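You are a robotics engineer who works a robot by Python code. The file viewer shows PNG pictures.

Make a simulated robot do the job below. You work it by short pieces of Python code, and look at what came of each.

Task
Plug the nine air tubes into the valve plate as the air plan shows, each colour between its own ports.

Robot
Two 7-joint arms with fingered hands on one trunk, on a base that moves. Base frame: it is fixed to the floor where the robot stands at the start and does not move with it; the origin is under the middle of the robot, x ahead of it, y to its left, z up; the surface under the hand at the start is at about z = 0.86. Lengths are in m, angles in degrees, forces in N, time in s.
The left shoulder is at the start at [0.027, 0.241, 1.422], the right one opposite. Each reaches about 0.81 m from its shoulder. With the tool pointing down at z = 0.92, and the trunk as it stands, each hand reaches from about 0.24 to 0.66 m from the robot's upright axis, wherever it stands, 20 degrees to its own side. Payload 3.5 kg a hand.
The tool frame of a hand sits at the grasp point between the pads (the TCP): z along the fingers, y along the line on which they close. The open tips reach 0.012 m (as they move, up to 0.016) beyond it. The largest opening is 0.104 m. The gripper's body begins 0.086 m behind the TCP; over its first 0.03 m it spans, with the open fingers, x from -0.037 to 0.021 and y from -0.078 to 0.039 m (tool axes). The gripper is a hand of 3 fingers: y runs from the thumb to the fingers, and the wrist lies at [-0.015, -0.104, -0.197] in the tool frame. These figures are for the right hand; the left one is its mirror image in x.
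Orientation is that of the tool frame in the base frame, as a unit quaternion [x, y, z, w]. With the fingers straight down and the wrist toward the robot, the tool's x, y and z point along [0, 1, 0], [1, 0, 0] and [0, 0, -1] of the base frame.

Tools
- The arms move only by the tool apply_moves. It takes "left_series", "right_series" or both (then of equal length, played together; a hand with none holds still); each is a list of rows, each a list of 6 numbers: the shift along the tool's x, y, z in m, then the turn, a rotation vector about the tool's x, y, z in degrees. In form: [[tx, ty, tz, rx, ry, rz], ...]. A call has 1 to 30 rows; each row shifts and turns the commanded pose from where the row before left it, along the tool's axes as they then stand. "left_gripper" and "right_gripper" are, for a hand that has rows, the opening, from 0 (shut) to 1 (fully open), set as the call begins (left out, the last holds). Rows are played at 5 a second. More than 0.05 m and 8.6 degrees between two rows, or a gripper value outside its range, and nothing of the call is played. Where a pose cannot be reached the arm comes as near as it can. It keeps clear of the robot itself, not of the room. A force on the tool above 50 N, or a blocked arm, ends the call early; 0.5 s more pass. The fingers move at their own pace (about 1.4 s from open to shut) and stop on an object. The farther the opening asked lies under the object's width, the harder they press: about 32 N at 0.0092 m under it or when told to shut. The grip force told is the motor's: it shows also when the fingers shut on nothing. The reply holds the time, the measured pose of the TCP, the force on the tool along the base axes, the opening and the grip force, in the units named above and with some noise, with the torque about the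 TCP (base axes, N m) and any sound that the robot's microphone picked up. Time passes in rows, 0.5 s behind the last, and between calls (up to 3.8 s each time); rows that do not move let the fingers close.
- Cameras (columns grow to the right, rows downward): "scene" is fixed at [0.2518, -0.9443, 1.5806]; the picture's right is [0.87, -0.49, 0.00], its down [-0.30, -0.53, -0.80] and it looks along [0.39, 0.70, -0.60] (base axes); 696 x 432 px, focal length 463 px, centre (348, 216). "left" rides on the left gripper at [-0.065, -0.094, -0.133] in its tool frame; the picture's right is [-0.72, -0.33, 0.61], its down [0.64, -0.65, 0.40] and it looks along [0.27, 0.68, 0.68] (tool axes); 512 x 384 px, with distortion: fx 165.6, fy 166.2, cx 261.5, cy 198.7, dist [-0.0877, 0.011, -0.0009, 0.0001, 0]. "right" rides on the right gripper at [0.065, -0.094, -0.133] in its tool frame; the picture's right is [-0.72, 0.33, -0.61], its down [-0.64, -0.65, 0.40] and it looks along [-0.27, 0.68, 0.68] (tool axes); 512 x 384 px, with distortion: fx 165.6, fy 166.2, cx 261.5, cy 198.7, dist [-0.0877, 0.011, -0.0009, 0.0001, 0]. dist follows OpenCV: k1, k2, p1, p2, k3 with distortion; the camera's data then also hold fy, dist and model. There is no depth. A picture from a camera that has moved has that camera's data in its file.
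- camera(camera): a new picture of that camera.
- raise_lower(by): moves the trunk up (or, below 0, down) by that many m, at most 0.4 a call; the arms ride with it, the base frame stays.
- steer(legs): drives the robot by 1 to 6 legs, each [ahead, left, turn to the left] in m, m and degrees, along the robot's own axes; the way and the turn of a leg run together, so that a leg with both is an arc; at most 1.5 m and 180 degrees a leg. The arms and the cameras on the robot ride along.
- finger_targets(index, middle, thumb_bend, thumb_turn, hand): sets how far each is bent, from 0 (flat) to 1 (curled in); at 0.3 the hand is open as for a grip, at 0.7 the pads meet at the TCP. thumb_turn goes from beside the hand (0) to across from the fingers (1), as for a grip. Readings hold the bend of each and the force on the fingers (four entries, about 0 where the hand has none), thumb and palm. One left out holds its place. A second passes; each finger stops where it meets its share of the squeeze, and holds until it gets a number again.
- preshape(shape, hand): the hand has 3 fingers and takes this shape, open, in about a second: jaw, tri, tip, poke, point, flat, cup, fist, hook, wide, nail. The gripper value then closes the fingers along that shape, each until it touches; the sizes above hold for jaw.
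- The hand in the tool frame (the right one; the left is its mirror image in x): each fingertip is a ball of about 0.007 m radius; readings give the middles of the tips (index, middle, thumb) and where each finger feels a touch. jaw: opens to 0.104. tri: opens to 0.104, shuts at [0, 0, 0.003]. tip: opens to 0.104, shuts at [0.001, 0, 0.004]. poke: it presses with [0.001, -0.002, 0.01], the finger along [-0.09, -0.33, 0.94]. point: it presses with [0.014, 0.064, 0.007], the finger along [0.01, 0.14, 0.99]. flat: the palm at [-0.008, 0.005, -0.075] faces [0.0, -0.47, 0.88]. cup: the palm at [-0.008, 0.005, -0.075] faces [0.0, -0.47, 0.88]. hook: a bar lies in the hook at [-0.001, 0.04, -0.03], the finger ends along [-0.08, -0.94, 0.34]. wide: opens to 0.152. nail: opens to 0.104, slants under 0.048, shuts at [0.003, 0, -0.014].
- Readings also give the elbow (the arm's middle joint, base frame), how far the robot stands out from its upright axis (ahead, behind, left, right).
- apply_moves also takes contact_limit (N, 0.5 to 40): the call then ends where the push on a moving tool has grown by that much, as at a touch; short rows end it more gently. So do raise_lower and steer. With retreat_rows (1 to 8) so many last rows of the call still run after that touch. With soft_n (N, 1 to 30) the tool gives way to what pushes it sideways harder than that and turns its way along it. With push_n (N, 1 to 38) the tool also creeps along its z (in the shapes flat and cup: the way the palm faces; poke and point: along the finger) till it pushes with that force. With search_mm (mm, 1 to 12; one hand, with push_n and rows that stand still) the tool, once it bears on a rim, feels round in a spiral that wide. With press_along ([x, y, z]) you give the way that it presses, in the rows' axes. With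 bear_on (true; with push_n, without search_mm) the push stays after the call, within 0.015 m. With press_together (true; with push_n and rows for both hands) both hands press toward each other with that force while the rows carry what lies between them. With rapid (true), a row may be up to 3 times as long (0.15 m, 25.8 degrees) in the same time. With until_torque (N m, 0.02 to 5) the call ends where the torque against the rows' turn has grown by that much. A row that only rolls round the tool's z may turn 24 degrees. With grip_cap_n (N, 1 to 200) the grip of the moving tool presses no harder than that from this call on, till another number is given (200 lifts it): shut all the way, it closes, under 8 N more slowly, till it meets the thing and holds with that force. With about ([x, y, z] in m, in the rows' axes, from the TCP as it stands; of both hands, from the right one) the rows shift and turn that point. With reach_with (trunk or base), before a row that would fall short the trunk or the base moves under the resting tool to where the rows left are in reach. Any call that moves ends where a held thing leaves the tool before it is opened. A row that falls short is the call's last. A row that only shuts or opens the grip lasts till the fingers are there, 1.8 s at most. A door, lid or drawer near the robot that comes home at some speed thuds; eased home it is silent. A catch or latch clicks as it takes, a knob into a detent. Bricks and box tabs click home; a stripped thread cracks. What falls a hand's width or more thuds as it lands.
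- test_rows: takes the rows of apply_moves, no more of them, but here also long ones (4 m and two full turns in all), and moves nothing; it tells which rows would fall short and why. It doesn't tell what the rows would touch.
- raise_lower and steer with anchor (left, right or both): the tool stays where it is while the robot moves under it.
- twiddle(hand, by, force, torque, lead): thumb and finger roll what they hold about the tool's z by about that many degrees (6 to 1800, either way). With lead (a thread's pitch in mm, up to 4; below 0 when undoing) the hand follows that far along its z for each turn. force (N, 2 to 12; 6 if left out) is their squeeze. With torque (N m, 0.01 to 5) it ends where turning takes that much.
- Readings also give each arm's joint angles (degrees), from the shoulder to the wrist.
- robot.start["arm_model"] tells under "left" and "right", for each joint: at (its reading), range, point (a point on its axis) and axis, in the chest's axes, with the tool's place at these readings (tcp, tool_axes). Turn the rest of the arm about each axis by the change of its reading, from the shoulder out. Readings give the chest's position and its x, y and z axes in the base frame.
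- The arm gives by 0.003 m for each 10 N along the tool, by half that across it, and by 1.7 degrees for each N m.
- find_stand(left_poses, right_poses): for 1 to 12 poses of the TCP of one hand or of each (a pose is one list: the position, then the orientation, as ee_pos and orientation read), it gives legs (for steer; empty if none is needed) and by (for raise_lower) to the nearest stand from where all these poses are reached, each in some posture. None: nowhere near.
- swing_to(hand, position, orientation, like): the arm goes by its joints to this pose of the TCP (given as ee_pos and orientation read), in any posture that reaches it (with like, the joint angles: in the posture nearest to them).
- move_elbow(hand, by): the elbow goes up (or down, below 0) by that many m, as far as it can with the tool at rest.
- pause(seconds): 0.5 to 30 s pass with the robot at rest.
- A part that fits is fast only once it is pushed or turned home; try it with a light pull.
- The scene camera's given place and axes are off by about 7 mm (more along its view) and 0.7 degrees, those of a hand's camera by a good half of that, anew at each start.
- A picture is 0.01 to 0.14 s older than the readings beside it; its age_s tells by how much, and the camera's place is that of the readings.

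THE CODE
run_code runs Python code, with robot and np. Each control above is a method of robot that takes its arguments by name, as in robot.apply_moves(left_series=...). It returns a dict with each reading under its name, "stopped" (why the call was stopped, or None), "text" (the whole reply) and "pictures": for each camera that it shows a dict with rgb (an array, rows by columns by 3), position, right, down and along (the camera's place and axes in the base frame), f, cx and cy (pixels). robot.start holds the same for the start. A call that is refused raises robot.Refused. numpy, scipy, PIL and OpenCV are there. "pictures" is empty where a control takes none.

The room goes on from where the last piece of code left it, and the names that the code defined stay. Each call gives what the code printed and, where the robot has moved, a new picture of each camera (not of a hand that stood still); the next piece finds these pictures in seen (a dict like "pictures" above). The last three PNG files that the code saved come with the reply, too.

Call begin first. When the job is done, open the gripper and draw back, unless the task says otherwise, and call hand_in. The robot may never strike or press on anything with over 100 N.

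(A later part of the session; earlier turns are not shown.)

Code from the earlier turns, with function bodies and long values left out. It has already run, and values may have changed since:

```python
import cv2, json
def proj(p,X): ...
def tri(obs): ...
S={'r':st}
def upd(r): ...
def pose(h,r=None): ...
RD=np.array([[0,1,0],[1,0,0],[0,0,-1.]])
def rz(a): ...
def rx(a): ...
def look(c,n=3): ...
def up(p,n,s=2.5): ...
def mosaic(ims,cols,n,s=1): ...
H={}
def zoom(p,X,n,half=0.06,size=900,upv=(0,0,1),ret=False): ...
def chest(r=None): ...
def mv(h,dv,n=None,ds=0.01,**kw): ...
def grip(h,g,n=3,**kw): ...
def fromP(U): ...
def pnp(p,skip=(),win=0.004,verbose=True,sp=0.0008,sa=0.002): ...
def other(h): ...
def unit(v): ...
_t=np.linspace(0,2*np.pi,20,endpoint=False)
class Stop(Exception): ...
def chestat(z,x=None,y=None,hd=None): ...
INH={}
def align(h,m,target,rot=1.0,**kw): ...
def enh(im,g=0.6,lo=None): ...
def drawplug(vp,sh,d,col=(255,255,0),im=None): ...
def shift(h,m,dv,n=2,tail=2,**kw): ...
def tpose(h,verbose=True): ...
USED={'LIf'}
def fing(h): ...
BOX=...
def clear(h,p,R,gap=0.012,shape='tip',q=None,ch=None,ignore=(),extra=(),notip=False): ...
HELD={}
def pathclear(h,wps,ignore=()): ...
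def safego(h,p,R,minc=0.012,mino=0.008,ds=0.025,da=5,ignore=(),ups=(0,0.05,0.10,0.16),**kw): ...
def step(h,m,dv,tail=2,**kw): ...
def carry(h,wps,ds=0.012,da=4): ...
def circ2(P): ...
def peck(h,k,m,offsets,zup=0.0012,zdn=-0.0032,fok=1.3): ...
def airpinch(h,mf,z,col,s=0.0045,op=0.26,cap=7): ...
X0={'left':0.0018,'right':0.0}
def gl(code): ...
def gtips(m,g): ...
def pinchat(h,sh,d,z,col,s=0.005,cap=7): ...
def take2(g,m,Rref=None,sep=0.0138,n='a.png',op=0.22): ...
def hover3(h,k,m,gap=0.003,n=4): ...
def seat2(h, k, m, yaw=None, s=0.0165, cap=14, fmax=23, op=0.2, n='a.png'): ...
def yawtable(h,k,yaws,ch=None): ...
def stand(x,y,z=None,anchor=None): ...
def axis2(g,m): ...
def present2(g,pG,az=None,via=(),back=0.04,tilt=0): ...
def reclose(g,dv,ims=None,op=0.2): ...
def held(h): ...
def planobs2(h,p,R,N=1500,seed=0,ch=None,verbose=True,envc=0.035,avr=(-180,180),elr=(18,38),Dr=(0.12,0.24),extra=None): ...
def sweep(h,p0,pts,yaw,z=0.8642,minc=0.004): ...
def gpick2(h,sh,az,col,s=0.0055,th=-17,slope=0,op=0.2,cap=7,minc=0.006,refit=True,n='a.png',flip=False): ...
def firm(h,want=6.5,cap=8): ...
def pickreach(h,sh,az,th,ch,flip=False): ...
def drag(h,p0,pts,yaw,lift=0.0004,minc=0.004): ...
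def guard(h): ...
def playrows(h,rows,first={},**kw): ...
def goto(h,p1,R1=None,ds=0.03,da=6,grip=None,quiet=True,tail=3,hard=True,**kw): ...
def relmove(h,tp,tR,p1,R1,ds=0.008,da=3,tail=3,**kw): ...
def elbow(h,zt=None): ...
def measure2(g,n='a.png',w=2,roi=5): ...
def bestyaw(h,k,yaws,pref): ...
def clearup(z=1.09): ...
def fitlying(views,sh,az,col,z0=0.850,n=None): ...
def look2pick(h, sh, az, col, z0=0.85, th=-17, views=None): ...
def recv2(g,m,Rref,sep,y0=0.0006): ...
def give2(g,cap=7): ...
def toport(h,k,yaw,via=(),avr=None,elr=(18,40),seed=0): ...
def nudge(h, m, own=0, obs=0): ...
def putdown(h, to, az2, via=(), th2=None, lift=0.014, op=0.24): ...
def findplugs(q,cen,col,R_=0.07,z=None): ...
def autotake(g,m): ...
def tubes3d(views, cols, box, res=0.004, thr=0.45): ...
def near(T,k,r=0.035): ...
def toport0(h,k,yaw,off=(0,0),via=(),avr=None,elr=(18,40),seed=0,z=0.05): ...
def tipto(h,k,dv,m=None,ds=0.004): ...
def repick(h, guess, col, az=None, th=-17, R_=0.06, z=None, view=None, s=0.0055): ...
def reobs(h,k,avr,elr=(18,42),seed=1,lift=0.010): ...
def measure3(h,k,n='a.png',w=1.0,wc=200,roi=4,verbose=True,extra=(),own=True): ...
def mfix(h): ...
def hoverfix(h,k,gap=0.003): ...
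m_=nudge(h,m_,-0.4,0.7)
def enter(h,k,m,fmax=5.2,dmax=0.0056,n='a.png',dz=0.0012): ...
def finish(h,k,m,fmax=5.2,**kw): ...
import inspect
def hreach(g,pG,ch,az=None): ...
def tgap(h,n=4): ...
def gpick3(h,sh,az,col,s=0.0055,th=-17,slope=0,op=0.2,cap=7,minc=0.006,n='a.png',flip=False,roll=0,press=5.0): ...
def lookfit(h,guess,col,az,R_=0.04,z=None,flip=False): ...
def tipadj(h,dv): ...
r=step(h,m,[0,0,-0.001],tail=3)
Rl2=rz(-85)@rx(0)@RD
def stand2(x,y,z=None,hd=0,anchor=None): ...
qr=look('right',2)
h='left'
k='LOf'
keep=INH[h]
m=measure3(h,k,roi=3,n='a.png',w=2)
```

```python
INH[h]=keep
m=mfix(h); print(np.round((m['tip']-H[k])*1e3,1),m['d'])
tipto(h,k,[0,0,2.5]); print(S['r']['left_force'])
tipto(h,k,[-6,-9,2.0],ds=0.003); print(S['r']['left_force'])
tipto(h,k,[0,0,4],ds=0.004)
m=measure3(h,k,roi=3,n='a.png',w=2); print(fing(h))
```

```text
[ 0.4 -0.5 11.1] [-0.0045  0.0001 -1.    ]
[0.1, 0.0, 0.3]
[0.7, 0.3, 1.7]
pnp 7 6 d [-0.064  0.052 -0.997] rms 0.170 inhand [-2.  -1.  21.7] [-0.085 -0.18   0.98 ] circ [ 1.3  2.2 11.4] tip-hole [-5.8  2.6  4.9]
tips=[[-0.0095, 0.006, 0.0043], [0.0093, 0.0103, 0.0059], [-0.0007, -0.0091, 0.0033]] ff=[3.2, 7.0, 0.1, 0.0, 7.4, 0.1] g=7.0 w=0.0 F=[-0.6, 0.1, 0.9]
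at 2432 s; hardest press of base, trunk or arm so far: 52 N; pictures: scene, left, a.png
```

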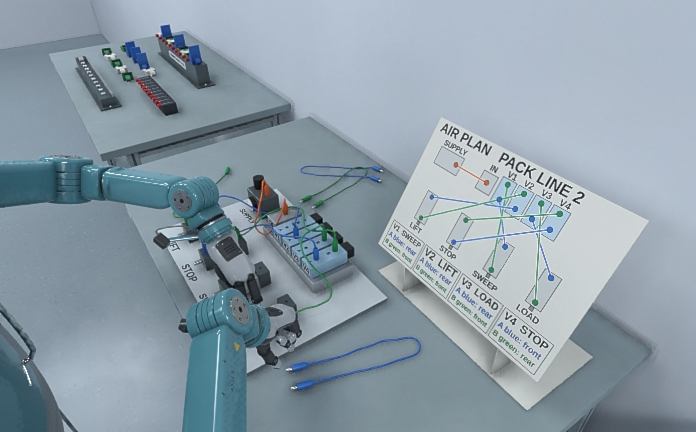

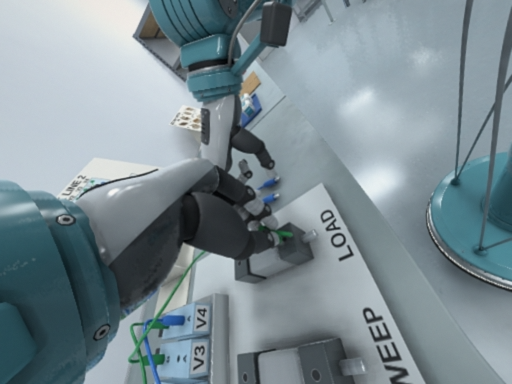

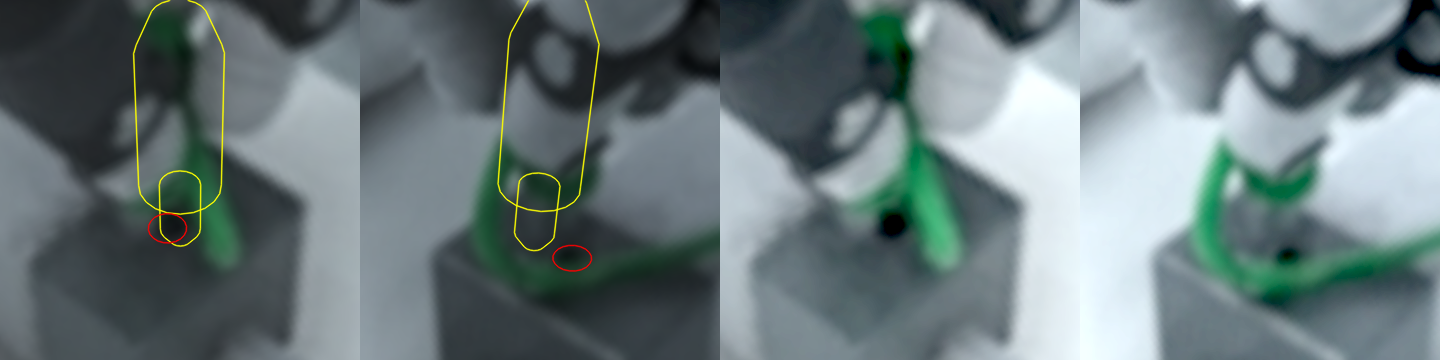

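```python
tipto(h,k,[0,0,9],ds=0.004)
mA=mfix(h); qb=pnp(look('right',4),verbose=False)[0]; qa=pnp(look('left',4),verbose=False)[0]
EX=[(qb,mA['tp'],mA['tR'])]
p_,R_=pose(h); ob=planobs3(h,H[k]+[0,0,0.045],R_,avr=(95,150),elr=(16,32),N=2000,seed=1,Dr=(0.12,0.26),azo_=44)
if ob is not None: safego('right',ob[0],ob[1])
qc=pnp(look('right',4),verbose=False)[0]; print(qa['npnp'],qb['npnp'],qc['npnp'])
CEN=H[k]+[0,0,0.018]
VP=[zoom(q,CEN,None,0.025,500) for q in (qa,qb,qc)]
def gridim(vp,st=50):
    im=enh(vp['rgb']).copy()
    for u in range(0,im.shape[1],st):
        for v in range(0,im.shape[0],st): cv2.circle(im,(u,v),1,(255,255,0),-1)
    return im
mosaic([gridim(v) for v in VP],3,'a.png')
```

```text
obs score 0.451 av 120 (own 44) el 27 D 0.195 nf 7 margin 18 [ 0.5288 -0.3356  0.9608] [ 0.59  0.38 -0.71] 382
7 6 5
at 2441 s; hardest press of base, trunk or arm so far: 52 N; pictures: scene, right, left, a.png
```

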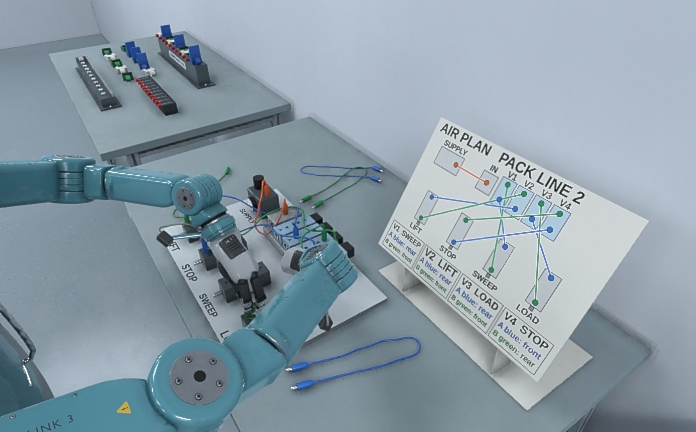

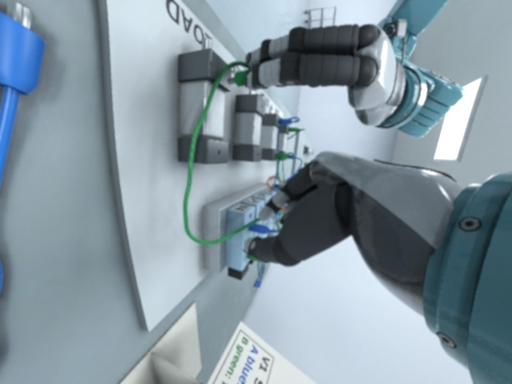

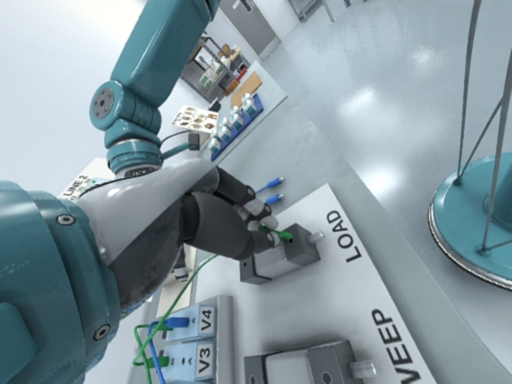

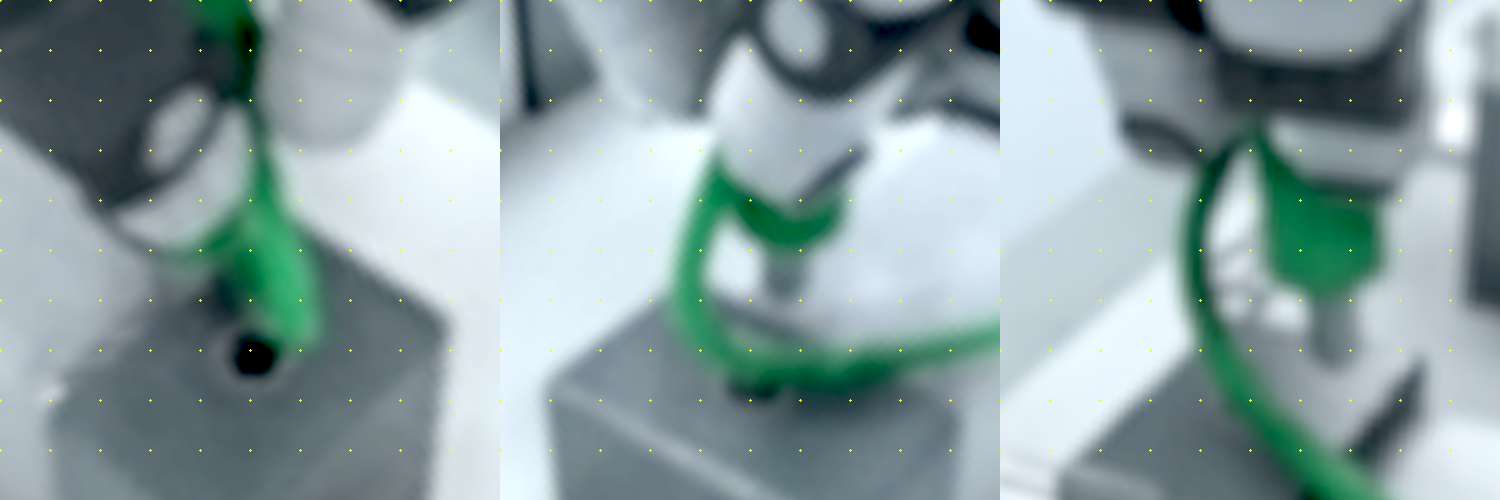

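```python
def trim(VP,pts):
    return tri([(vp,uv) for vp,uv in zip(VP,pts) if uv is not None])
T=trim(VP,[None,(281,293),(331,363)]); Sh=trim(VP,[None,(287,213),(325,270)])
print(T,Sh)
T=T[0] if isinstance(T,tuple) else T; Sh=Sh[0] if isinstance(Sh,tuple) else Sh
d=unit(T-Sh); print((T-H[k])*1e3,(Sh-H[k])*1e3,d,np.linalg.norm(T-Sh))
mosaic([drawplug(dict(v,rgb=enh(v['rgb'])),Sh,d) for v in VP],3,'a.png')
print(mA['tR'].T@(Sh-mA['tp']),mA['tR'].T@d,circ2(S['r']['left_fingertips']))
```

```text
(array([ 0.3867, -0.3312,  0.9064]), [1.609021649183966, 1.704091032900641]) (array([ 0.3863, -0.3322,  0.9175]), [2.841794085817285, 2.9698071964881514])
[8.0769 2.8332 6.0565] [ 7.7649  1.8416 17.1805] [ 0.0279  0.0887 -0.9957] 0.011172440597835665
[ 0.0046 -0.0019  0.0251] [ 0.0128 -0.1923  0.9813] [ 1.3  2.2 11.4]
at 2441 s; hardest press of base, trunk or arm so far: 52 N; pictures: a.png
```

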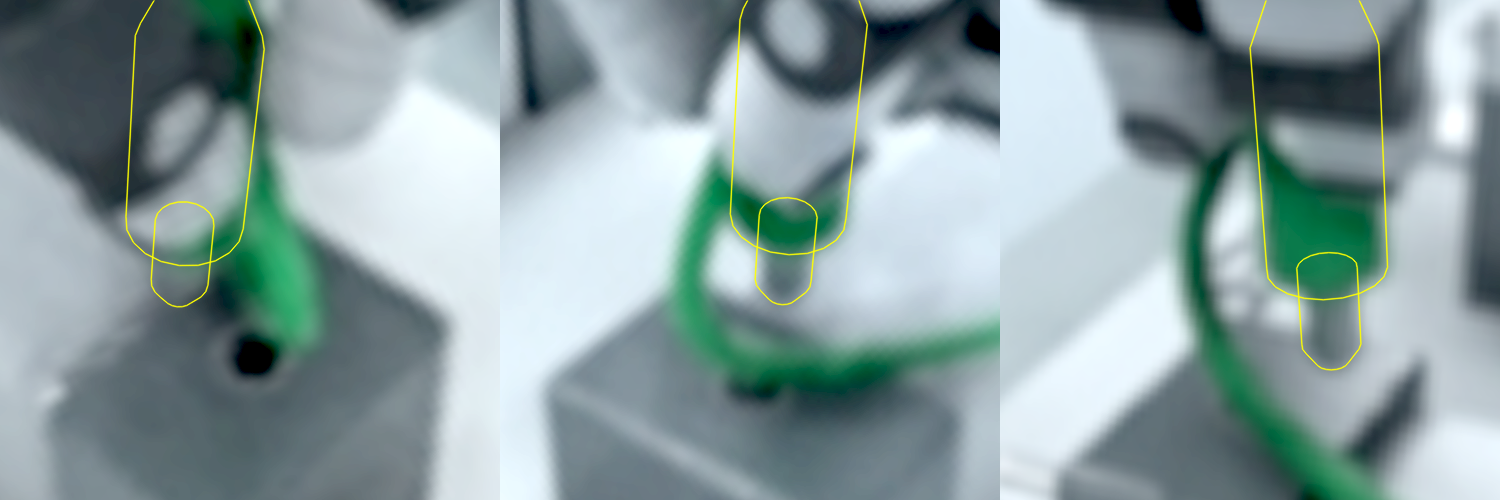

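```python
INH[h]=(mA['tR'].T@(Sh-mA['tp']),mA['tR'].T@d)
m=mfix(h); align(h,m,H[k]+[0,0,0.007],rot=0.9)
m=hoverfix(h,k,gap=0.003); print(np.round((m['tip']-H[k])*1e3,1),m['d'],fing(h))
def showfix(h,k,m=None,half=0.022,n='a.png',dz=0.012):
    m=m or mfix(h); qb=pnp(look(other(h),3),verbose=False)[0]; ims=[];ims2=[]
    for q in (m['qa'],qb):
        vp=zoom(q,H[k]+[0,0,dz],None,half,440); e=enh(vp['rgb']); im=drawplug(dict(vp,rgb=e.copy()),m['sh'],m['d'])
        cc=H[k]+0.003*np.stack([np.cos(_t),np.sin(_t),0*_t],1); cv2.polylines(im,[(proj(vp,cc)*16).astype(np.int32)],True,(255,0,0),1,cv2.LINE_AA,4)
        ims.append(im); ims2.append(e)
    mosaic(ims+ims2,4,n); m['qb']=qb; print('pnp',m['qa']['npnp'],qb['npnp'],'tip',np.round((m['tip']-H[k])*1e3,1),np.round(m['d'],3)); return m
m=showfix(h,k,m)
```

```text
[-0.1  0.5  3.5] [ 0.0045  0.0081 -1.    ] tips=[[-0.0095, 0.006, 0.0043], [0.0093, 0.0103, 0.0059], [-0.0007, -0.0091, 0.0033]] ff=[3.4, 7.0, 0.0, 0.0, 7.4, 0.0] g=7.0 w=0.0 F=[0.0, 0.3, 0.0]
pnp 7 3 tip [-0.1  0.5  3.5] [ 0.004  0.008 -1.   ]
at 2443 s; hardest press of base, trunk or arm so far: 52 N; pictures: scene, left, a.png
```

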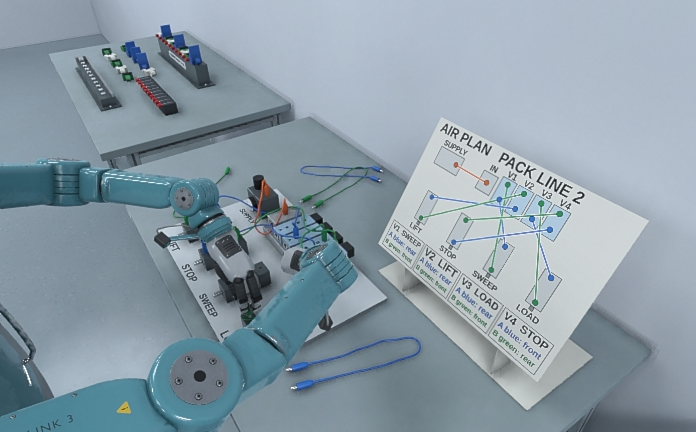

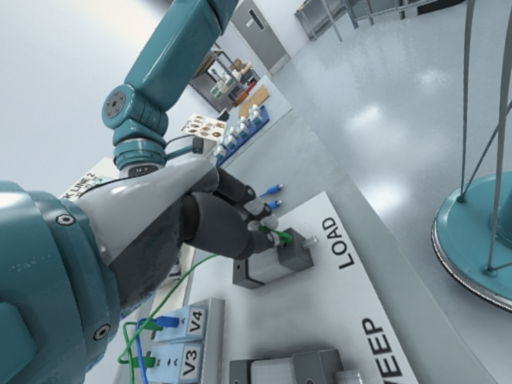

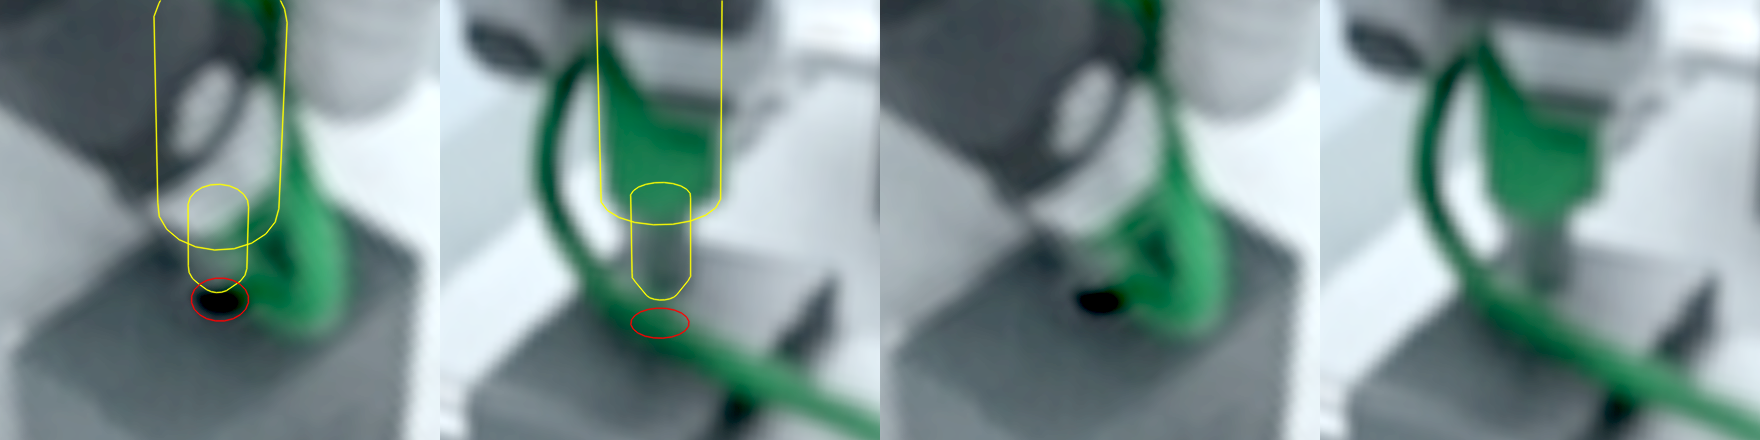

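```python
m=enter(h,k,m,fmax=5.2,n='b.png'); S['m']=m; print(m['rim'],np.round((m['tip']-H[k])*1e3,1))
```

```text
[-0.1, 0.6, 2.1] F-0.7 | [0.3, -0.6, 0.9] F2.2 | [0.1, -0.4, 0.9] F0.9 | [-0.1, -0.1, 0.3] F0.8 | [-0.7, -0.5, -1.5] F1.0 | [-0.4, -0.4, -2.3] F2.2 | [-0.4, -0.4, -3.1] F3.1 | [0.1, -0.1, -3.4] F3.7 | [0.8, -0.1, -4.1] F4.2 | [0.7, 0.1, -5.0] F4.5 | [0.0, 0.5, -5.7] F6.1 [] 
tips=[[-0.0095, 0.006, 0.0043], [0.0093, 0.0103, 0.0059], [-0.0011, -0.0093, 0.0034]] ff=[4.0, 8.5, 0.1, 0.0, 8.5, 0.0] g=7.6 w=0.0 F=[0.2, 0.0, 5.1] [ 1.3  2.  11.5]
False [ 0.   0.5 -5.7]
at 2457 s; hardest press of base, trunk or arm so far: 52 N; pictures: scene, left, b.png
```

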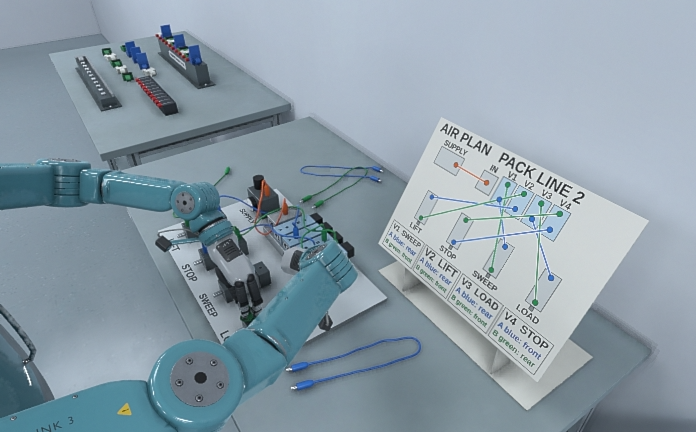

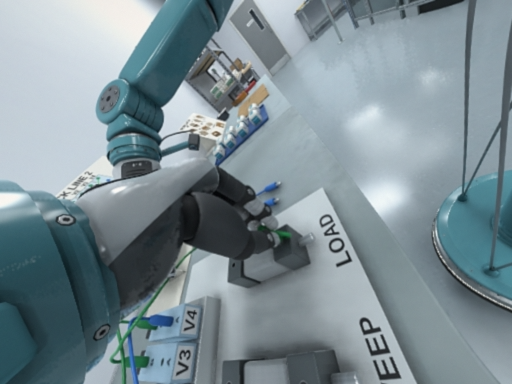

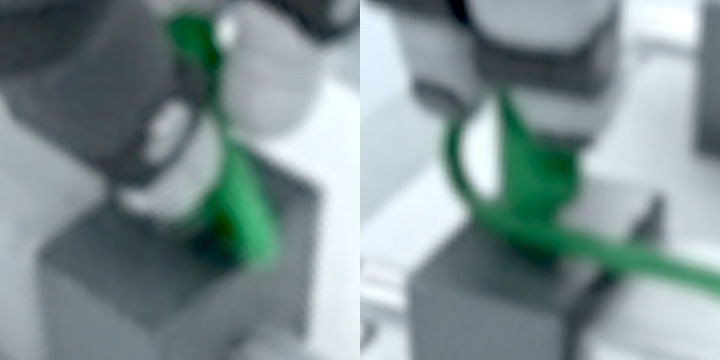

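```python
F=S['r'][h+'_force'][2]
step(h,m,[0,0,max(0,F-1)*0.0005],tail=1); grip(h,0.26,4,grip_cap_n=200)
mm=tpose(h,False); RT=rz(-75)@RD; ax=H[k]-RT@[X0[h],0.0006,0]
relmove(h,mm['tp'],mm['tR'],ax+[0,0,0.036],RT,ds=0.004,tail=1)
mv(h,[0,0,0.025],ds=0.005)
qa=tpose(h,False)['qa']; qb=pnp(look('right',3),verbose=False)[0]
mosaic([enh(zoom(q,H[k]+[0,0,0.02],None,0.045,560)['rgb']) for q in (qa,qb)],2,'a.png')
```

```text
at 2462 s; hardest press of base, trunk or arm so far: 52 N; pictures: scene, left, a.png
```

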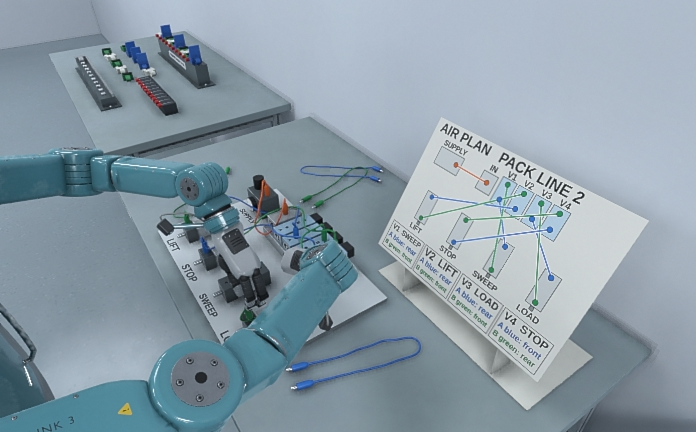

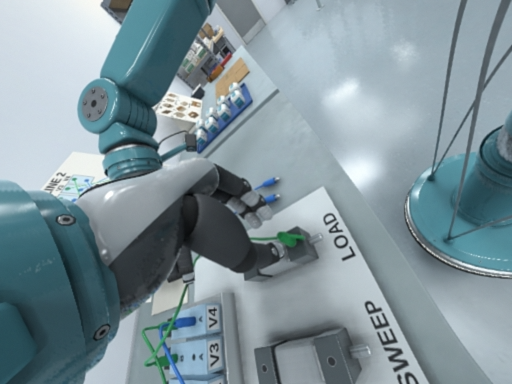

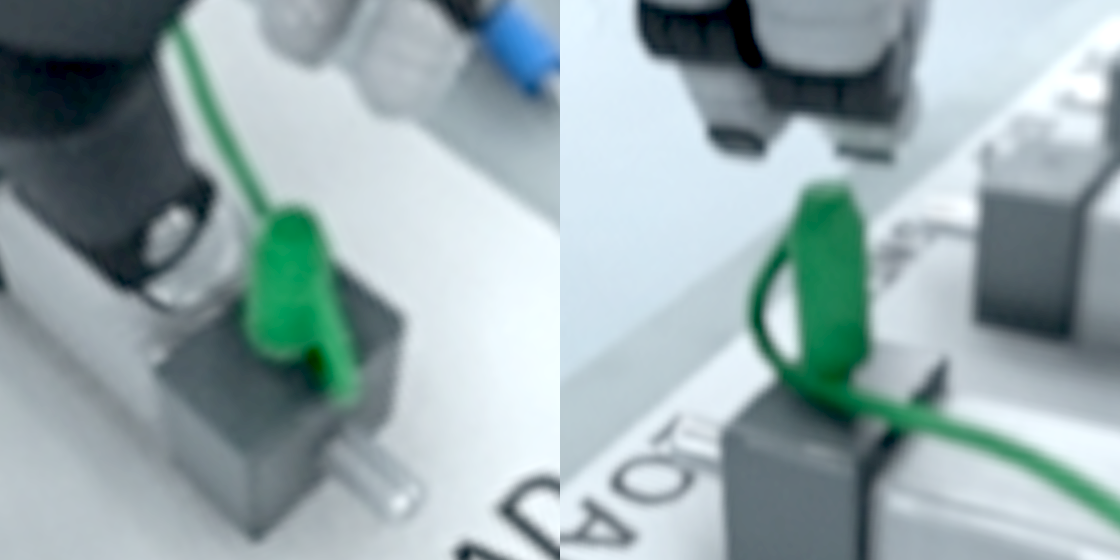

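```python
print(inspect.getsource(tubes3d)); print([b for b in BOX if b[6]=='cyl'][-1], [np.round(fromP(np.array([b[0],b[2],b[5]])),3) for b in BOX if b[6]=='cyl'][-1],[np.round(fromP(np.array([b[1],b[3],b[5]])),3) for b in BOX if b[6]=='cyl'][-1])
T=tubes3d([qa,qb],['g'],(0.35,0.52,-0.42,-0.30,0.86,0.94),res=0.002)
print(type(T))
```

```text
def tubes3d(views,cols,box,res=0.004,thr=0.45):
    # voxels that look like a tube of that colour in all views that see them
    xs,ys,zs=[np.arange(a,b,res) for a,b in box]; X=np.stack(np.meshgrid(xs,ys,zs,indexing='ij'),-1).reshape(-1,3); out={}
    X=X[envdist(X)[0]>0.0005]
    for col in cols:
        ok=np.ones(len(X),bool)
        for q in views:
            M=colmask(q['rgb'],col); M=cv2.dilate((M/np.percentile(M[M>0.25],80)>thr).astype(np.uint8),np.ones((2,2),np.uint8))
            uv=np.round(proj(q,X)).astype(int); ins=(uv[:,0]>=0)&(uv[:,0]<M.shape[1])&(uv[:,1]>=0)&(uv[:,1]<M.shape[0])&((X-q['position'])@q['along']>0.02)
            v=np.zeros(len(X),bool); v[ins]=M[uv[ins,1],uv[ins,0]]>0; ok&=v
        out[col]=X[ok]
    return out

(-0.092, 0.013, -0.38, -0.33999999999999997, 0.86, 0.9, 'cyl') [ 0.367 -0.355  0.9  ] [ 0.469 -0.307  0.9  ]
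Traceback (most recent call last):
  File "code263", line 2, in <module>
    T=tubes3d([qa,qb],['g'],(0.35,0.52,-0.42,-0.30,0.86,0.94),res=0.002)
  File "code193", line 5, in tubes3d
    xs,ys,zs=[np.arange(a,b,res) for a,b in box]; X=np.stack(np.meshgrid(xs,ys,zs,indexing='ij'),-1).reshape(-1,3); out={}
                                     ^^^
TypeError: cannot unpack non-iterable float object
at 2462 s; hardest press of base, trunk or arm so far: 52 N; pictures: none, as the robot has not moved
```

```python
T=tubes3d([qa,qb],['g'],((0.35,0.52),(-0.42,-0.30),(0.86,0.94)),res=0.0015)['g']
for x in np.arange(0.36,0.52,0.01):
    s_=T[(abs(T[:,0]-x)<0.002)&(T[:,2]<0.912)]
    if len(s_): print(round(x,3),np.round(s_.mean(0),4),np.round(s_.std(0),4),len(s_))
print(H[k])
```

```text
0.36 [ 0.3604 -0.3308  0.9093] [0.0005 0.0012 0.0016] 10
0.37 [ 0.3704 -0.3347  0.9064] [0.0007 0.0041 0.0031] 54
0.38 [ 0.38   -0.3369  0.9069] [0.0012 0.0055 0.0029] 249
0.39 [ 0.3897 -0.3441  0.9062] [0.0007 0.004  0.0028] 65
0.4 [ 0.4001 -0.346   0.9083] [0.0007 0.0007 0.0017] 14
0.41 [ 0.4099 -0.349   0.9096] [0.0013 0.0009 0.0011] 14
0.42 [ 0.4198 -0.3512  0.9101] [0.0008 0.0009 0.001 ] 8
0.43 [ 0.4301 -0.3557  0.9101] [0.0007 0.001  0.0011] 7
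[ 0.3786 -0.334   0.9003]
at 2462 s; hardest press of base, trunk or arm so far: 52 N; pictures: none, as the robot has not moved
```

```python
USED.add('LOf'); HELD.pop('left',None)
mv('left',[0.01,0,0.03])
upd(robot.preshape(shape='tip',hand='left')); grip('left',0.0,4,grip_cap_n=4)
R=rz(-90)@RD; off=R@[X0['left'],-0.001,0]; p=np.array([0.409,-0.320,0.9128])-off
print(clear('left',p,R,0.002,ignore=('cyl',)))
safego('left',p+[0,0,0.04],R,minc=0.004)
m_=tpose('left',False); relmove('left',m_['tp'],m_['tR'],p+[0,0,0.012],R)
m_=tpose('left',False); r=relmove('left',m_['tp'],m_['tR'],p,R,ds=0.004,contact_limit=3); print(r['stopped'],r['left_force'])
if not r['stopped']:
    m_=tpose('left',False); r=relmove('left',m_['tp'],m_['tR'],p+[0,-0.05,0],R,ds=0.004,contact_limit=3,tail=1); print(r['stopped'],r['left_force'])
qa=tpose(h,False)['qa']; qb=pnp(look('right',3),verbose=False)[0]
mosaic([enh(zoom(q,H[k]+[0.01,-0.01,0.015],None,0.05,560)['rgb']) for q in (qa,qb)],2,'a.png')
```

```text
(13.7, 'f', 'LOf')
no path [(0, np.float64(0.021), 0.007, np.float64(0.0), 'LOf'), (0, np.float64(0.021), 0.007, np.float64(0.0), 'LOf'), (0.05, np.float64(0.021), 0.007, np.float64(0.0), 'LOf'), (0.1, np.float64(0.021), 0.007, np.float64(0.0), 'LOf'), (0.16, np.float64(0.021), 0.007, np.float64(0.0), 'LOf')]
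Traceback (most recent call last):
  File "code265", line 6, in <module>
    safego('left',p+[0,0,0.04],R,minc=0.004)
    ~~~~~~^^^^^^^^^^^^^^^^^^^^^^^^^^^^^^^^^^
  File "code71", line 33, in safego
    print('no path',best); raise Stop('no path')
                           ^^^^^^^^^^^^^^^^^^^^^
Stop: no path
at 2469 s; hardest press of base, trunk or arm so far: 52 N; pictures: scene, left
```

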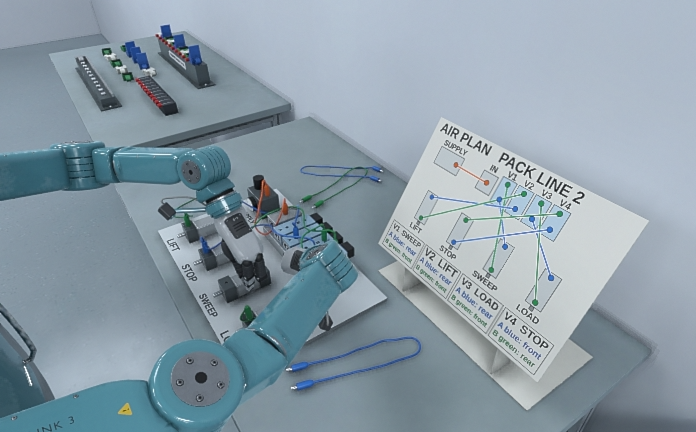

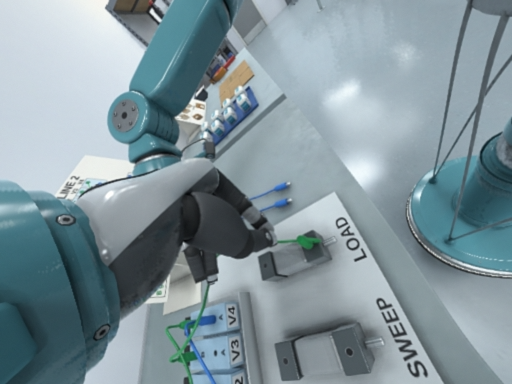

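```python
p_,R_=pose('right'); goto('right',p_+[0.03,-0.03,0.02],R_,ds=0.015,tail=0); goto('right',p_+[0.035,-0.09,0.03],R_,ds=0.015,tail=1)
safego('left',p+[0,0,0.04],R,minc=0.004)
print(pathclear('left',[(p+[0,-0.05,0],R)],('cyl',)))
m_=tpose('left',False); relmove('left',m_['tp'],m_['tR'],p+[0,0,0.012],R)
m_=tpose('left',False); r=relmove('left',m_['tp'],m_['tR'],p,R,ds=0.004,contact_limit=3); print(r['stopped'],r['left_force'])
if not r['stopped']:
    m_=tpose('left',False); r=relmove('left',m_['tp'],m_['tR'],p+[0,-0.05,0],R,ds=0.004,contact_limit=3,tail=1); print(r['stopped'],r['left_force'])
qa=tpose(h,False)['qa']; qb=pnp(look('right',3),verbose=False)[0]
mosaic([enh(zoom(q,H[k]+[0.01,-0.01,0.015],None,0.05,560)['rgb']) for q in (qa,qb)],2,'a.png')
```

```text
goto right p=[ 0.5529 -0.3601  0.9774] F=[-0.1, 0.4, -0.3] w=0.0232 g=0.0 q=[80.2, -11.9, -67.2, 9.3, 117.6, -59.0, -139.3] stop=None err 8.7mm 0.3deg
(np.float64(0.013768408285387996), 0.0620583458233319, np.float64(1.608290184593704e-09), 'LOf')
None [0.3, -0.3, 0.2]
None [-0.8, 0.6, 0.3]
at 2479 s; hardest press of base, trunk or arm so far: 52 N; pictures: scene, right, left, a.png
```

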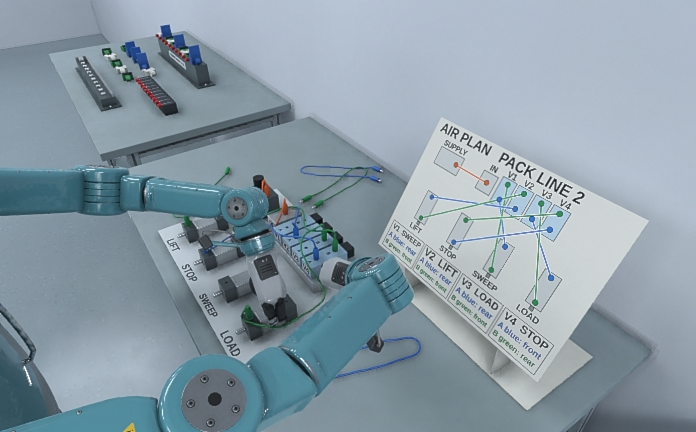

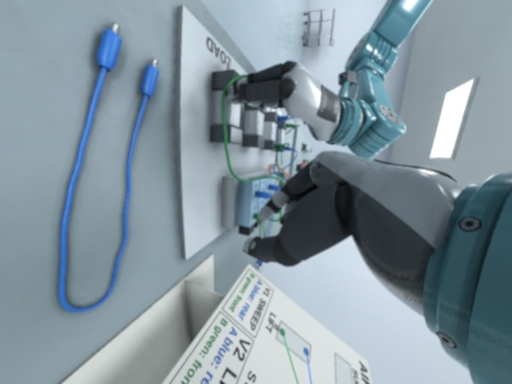

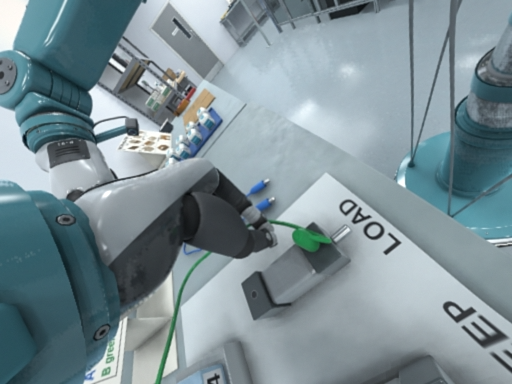

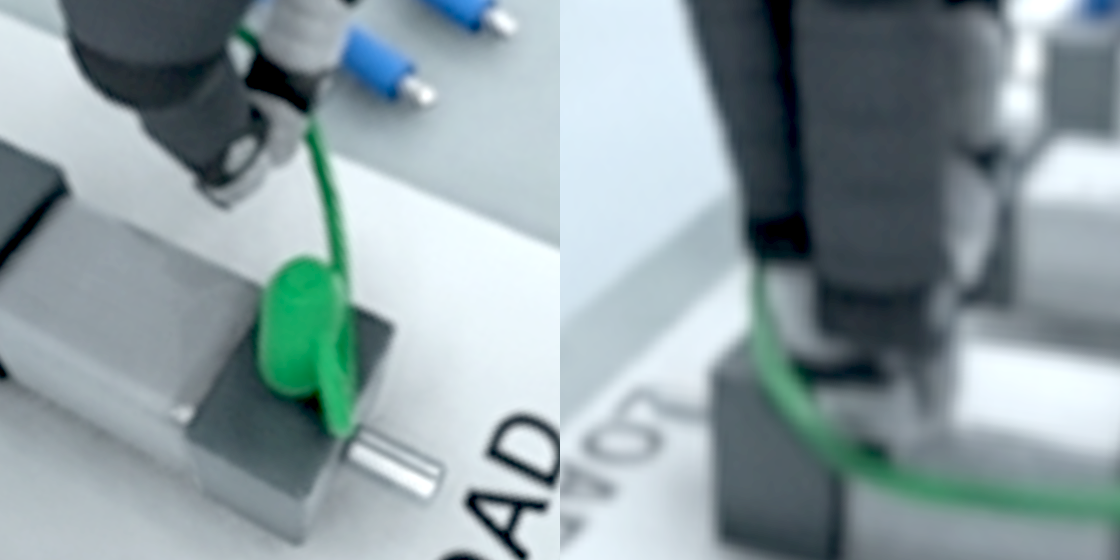

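```python
mv('left',[0,0.008,0.0]); mv('left',[0,0,0.06])
upd(robot.preshape(shape='tri',hand='left')); grip('left',0.26,3,grip_cap_n=200)
RT=rz(-75)@RD; ax=H[k]-RT@[X0[h],0.0006,0]
safego('left',ax+[0,0,0.065],RT,minc=0.004)
ob=planobs2(h,H[k]+[0,0,0.045],RT,avr=(50,100),elr=(14,26),N=1500,seed=3)
safego('right',ob[0],ob[1])
qa=tpose(h,False)['qa']; qb=pnp(look('right',3),verbose=False)[0]
mosaic([enh(zoom(q,H[k]+[0,0,0.015],None,0.035,560)['rgb']) for q in (qa,qb)],2,'a.png')
T=tubes3d([qa,qb],['g'],((0.35,0.42),(-0.38,-0.30),(0.88,0.9055)),res=0.001)['g']; 
if len(T): print(np.sort(np.linalg.norm(T[:,:2]-H[k][:2],axis=1))[:10],len(T))
```

```text
obs score 0.513 av 51 (own -41) el 25 D 0.199 nf 5 margin 42 [ 0.4116 -0.4619  0.9161] [ 0.35 -0.25 -0.9 ] 203
[0.0065 0.0065 0.0065 0.0065 0.0065 0.0065 0.0066 0.0066 0.0067 0.0067] 1270
at 2490 s; hardest press of base, trunk or arm so far: 52 N; pictures: scene, right, left, a.png
```

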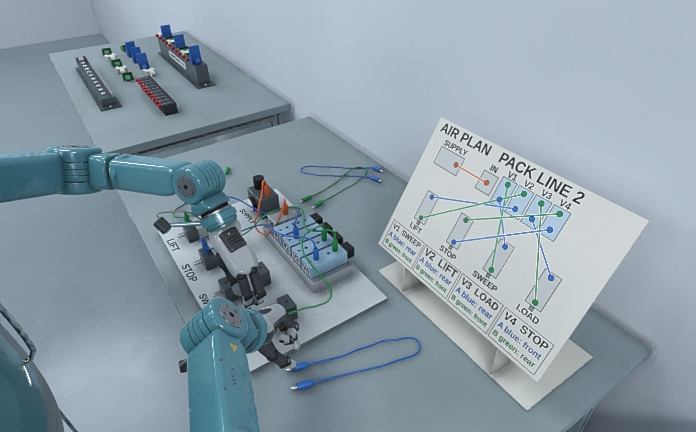

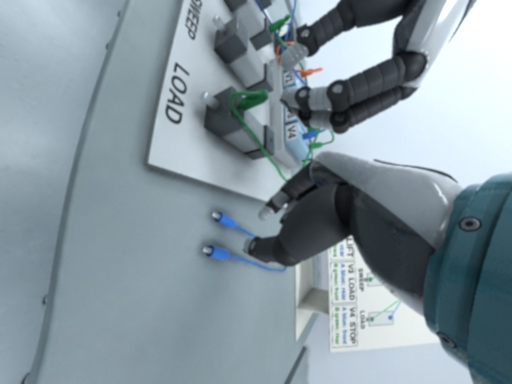

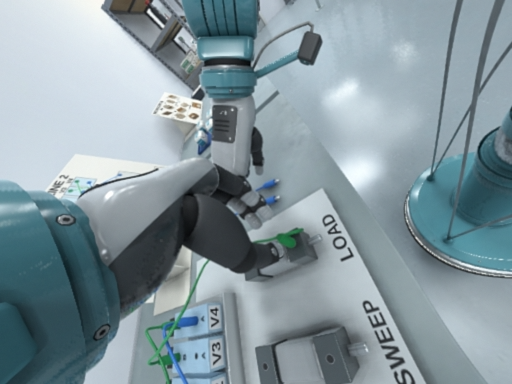

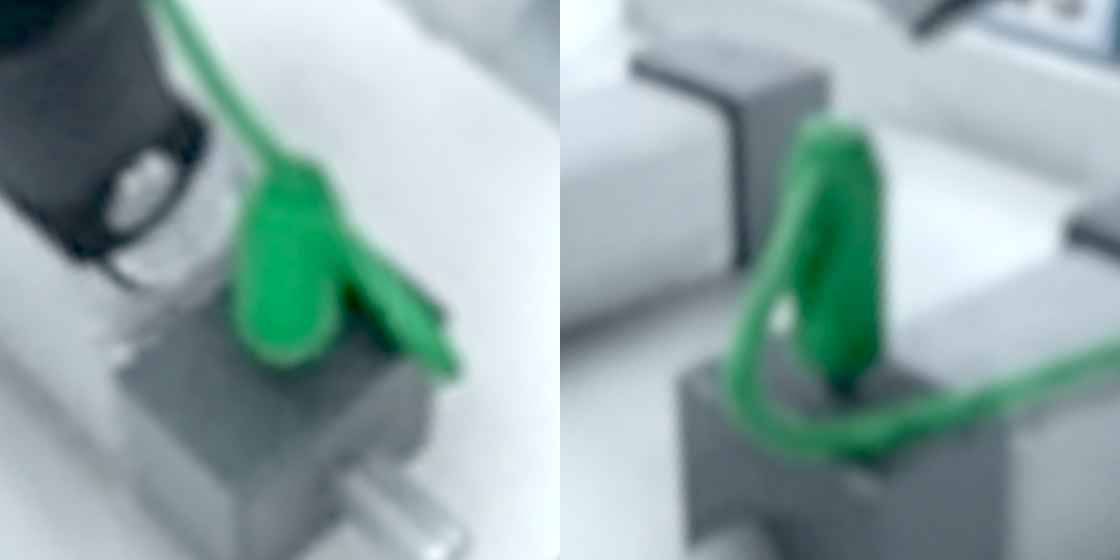

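```python
RT=rz(-46)@RD; ax=H[k]-RT@[X0[h],0.0006,0]
grip('left',0.22,2)
mm=tpose(h,False); relmove(h,mm['tp'],mm['tR'],ax+[0,0,0.058],RT,ds=0.006,da=5)
m=dict(sh=H[k]+[0,0,0.0057],tR=RT)
ok,mm=seat2(h,k,m,yaw=-46)
if ok: shift(h,mm,[0,0,0.07],n=7,tail=1)
```

```text
at [ 0.4 -0.7  0.5] [0.0, 0.1, 0.1, 0.1, 0.0, 0.0]
tips=[[-0.0091, 0.0075, 0.0048], [0.0087, 0.0075, 0.0039], [-0.0001, -0.0131, 0.004]] ff=[3.3, 1.3, 0.0, 0.0, 4.4, 0.0] g=4.4 w=0.0034 F=[1.1, -0.1, 0.3] [-0.2 -0.9 12.2]
[0.2, -0.6, 26.7] F[-1.2, -1.1, 0.3] c[-0.7, 1.5, 12.0] | [0.3, -1.3, 26.2] F[-0.4, 1.5, 4.1] c[-1.6, 0.8, 10.9] | [0.5, -1.4, 25.6] F[-0.7, 1.6, 8.0] c[-1.6, 0.8, 10.9] | [0.5, -1.1, 25.5] F[-0.2, 0.2, 9.8] c[-1.6, 0.8, 10.9] | [0.3, -0.6, 24.3] F[-1.0, 0.2, 9.9] c[-1.2, 1.0, 11.1] | [0.6, -0.5, 23.5] F[-0.5, 0.8, 12.5] c[-1.2, 1.0, 11.1] | [0.1, -0.1, 20.0] F[-0.1, -1.3, 8.8] c[0.1, 0.6, 10.7]
SNAP tips=[[-0.0073, 0.0083, 0.0048], [0.0103, 0.0037, 0.0028], [0.0004, -0.0101, 0.0015]] ff=[17.3, 9.7, 0.1, 0.0, 13.8, 0.1] g=13.8 w=0.0026 F=[-0.1, -1.3, 8.8]
shift None [0.3767, -0.333, 0.9867] tips=[[-0.0082, 0.0202, 0.0047], [0.0082, 0.0205, 0.0028], [0.0002, -0.0197, 0.0025]] ff=[0.1, 0.1, 0.0, 0.0, 0.0, 0.1] g=0.1 w=0.0267 F=[0.0, 0.5, 1.0] []
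at 2510 s; hardest press of base, trunk or arm so far: 52 N; pictures: scene, left, a.png
```

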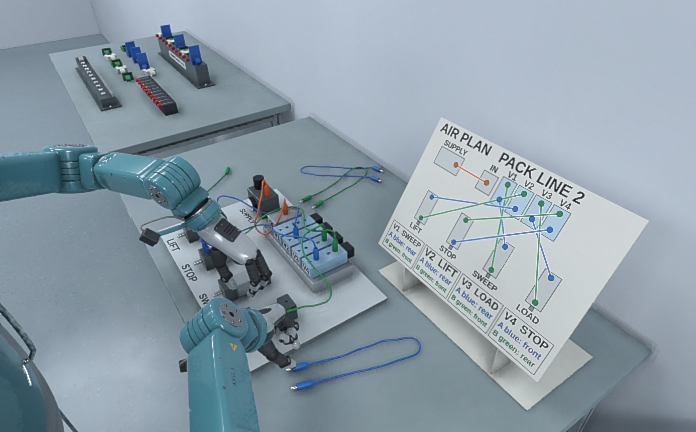

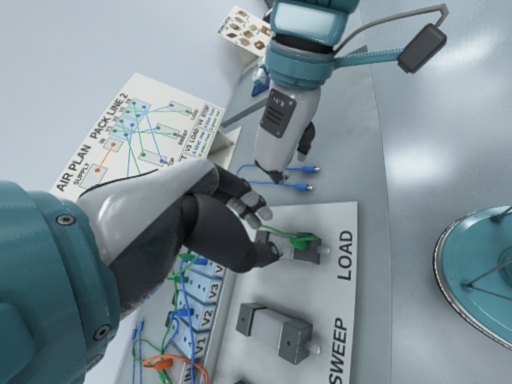

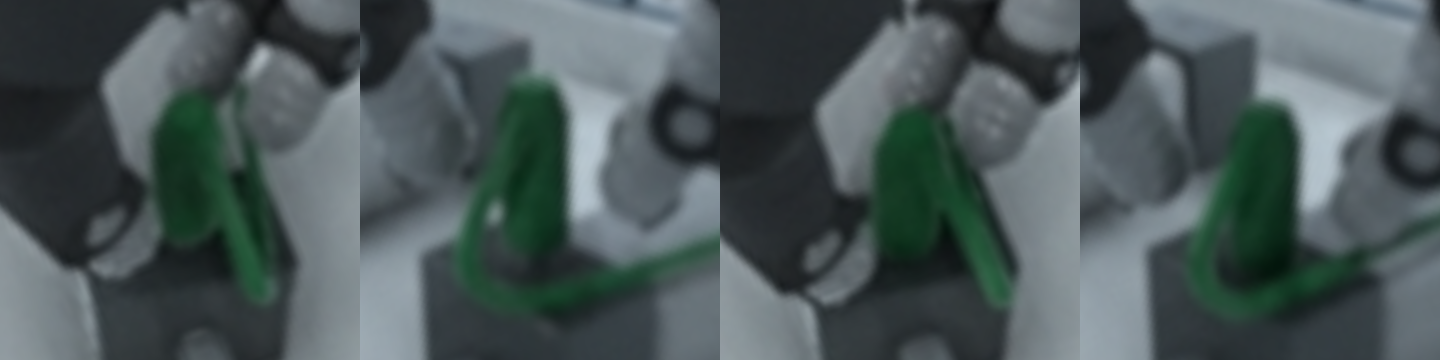

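```python
clearup(1.08)
qa=tpose('right',False)['qa']
fp=findplugs(qa,np.array([0.43,-0.47]),'b',0.07); print([(np.round(f[0],3).tolist(),round(f[1]),f[2]) for f in fp])
print([ (k_,v) for k_,v in S['r'].items() if 'stand' in k_ or 'out' in k_])
for hh,hds,ys in (('right',(-20,-30,-40),(-0.2,-0.1,0.0,0.1)),('left',(0,15,30),(-0.55,-0.65,-0.75))):
  for hd in hds:
    print(hh,hd,[(x,y,pickreach(hh,(0.42,-0.47),175,-17,chestat(1.25,x,y,hd))) for x in (-0.08,0.02) for y in ys])
```

```text
[([0.414, -0.449, 0.856], 169, 358), ([0.406, -0.489, 0.856], 169, 337)]
[("right joints allow a turn about the tool's z of", [60.0, -170.0]), ('stands out', [0.538, 0.24, 0.49, 0.4])]
right -20 [(-0.08, -0.2, 11), (-0.08, -0.1, 18), (-0.08, 0.0, 25), (-0.08, 0.1, 37), (0.02, -0.2, 10), (0.02, -0.1, 18), (0.02, 0.0, 25), (0.02, 0.1, 33)]
right -30 [(-0.08, -0.2, 6), (-0.08, -0.1, 13), (-0.08, 0.0, 18), (-0.08, 0.1, -1), (0.02, -0.2, 9), (0.02, -0.1, 17), (0.02, 0.0, 24), (0.02, 0.1, 31)]
right -40 [(-0.08, -0.2, -1), (-0.08, -0.1, -1), (-0.08, 0.0, -1), (-0.08, 0.1, -1), (0.02, -0.2, 7), (0.02, -0.1, 15), (0.02, 0.0, 21), (0.02, 0.1, 24)]
left 0 [(-0.08, -0.55, 6), (-0.08, -0.65, 12), (-0.08, -0.75, 18), (0.02, -0.55, 4), (0.02, -0.65, 10), (0.02, -0.75, 17)]
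left 15 [(-0.08, -0.55, 4), (-0.08, -0.65, 10), (-0.08, -0.75, 17), (0.02, -0.55, -1), (0.02, -0.65, 8), (0.02, -0.75, 16)]
left 30 [(-0.08, -0.55, -1), (-0.08, -0.65, -1), (-0.08, -0.75, 11), (0.02, -0.55, -1), (0.02, -0.65, 6), (0.02, -0.75, 14)]
at 2512 s; hardest press of base, trunk or arm so far: 52 N; pictures: scene, right, left
```

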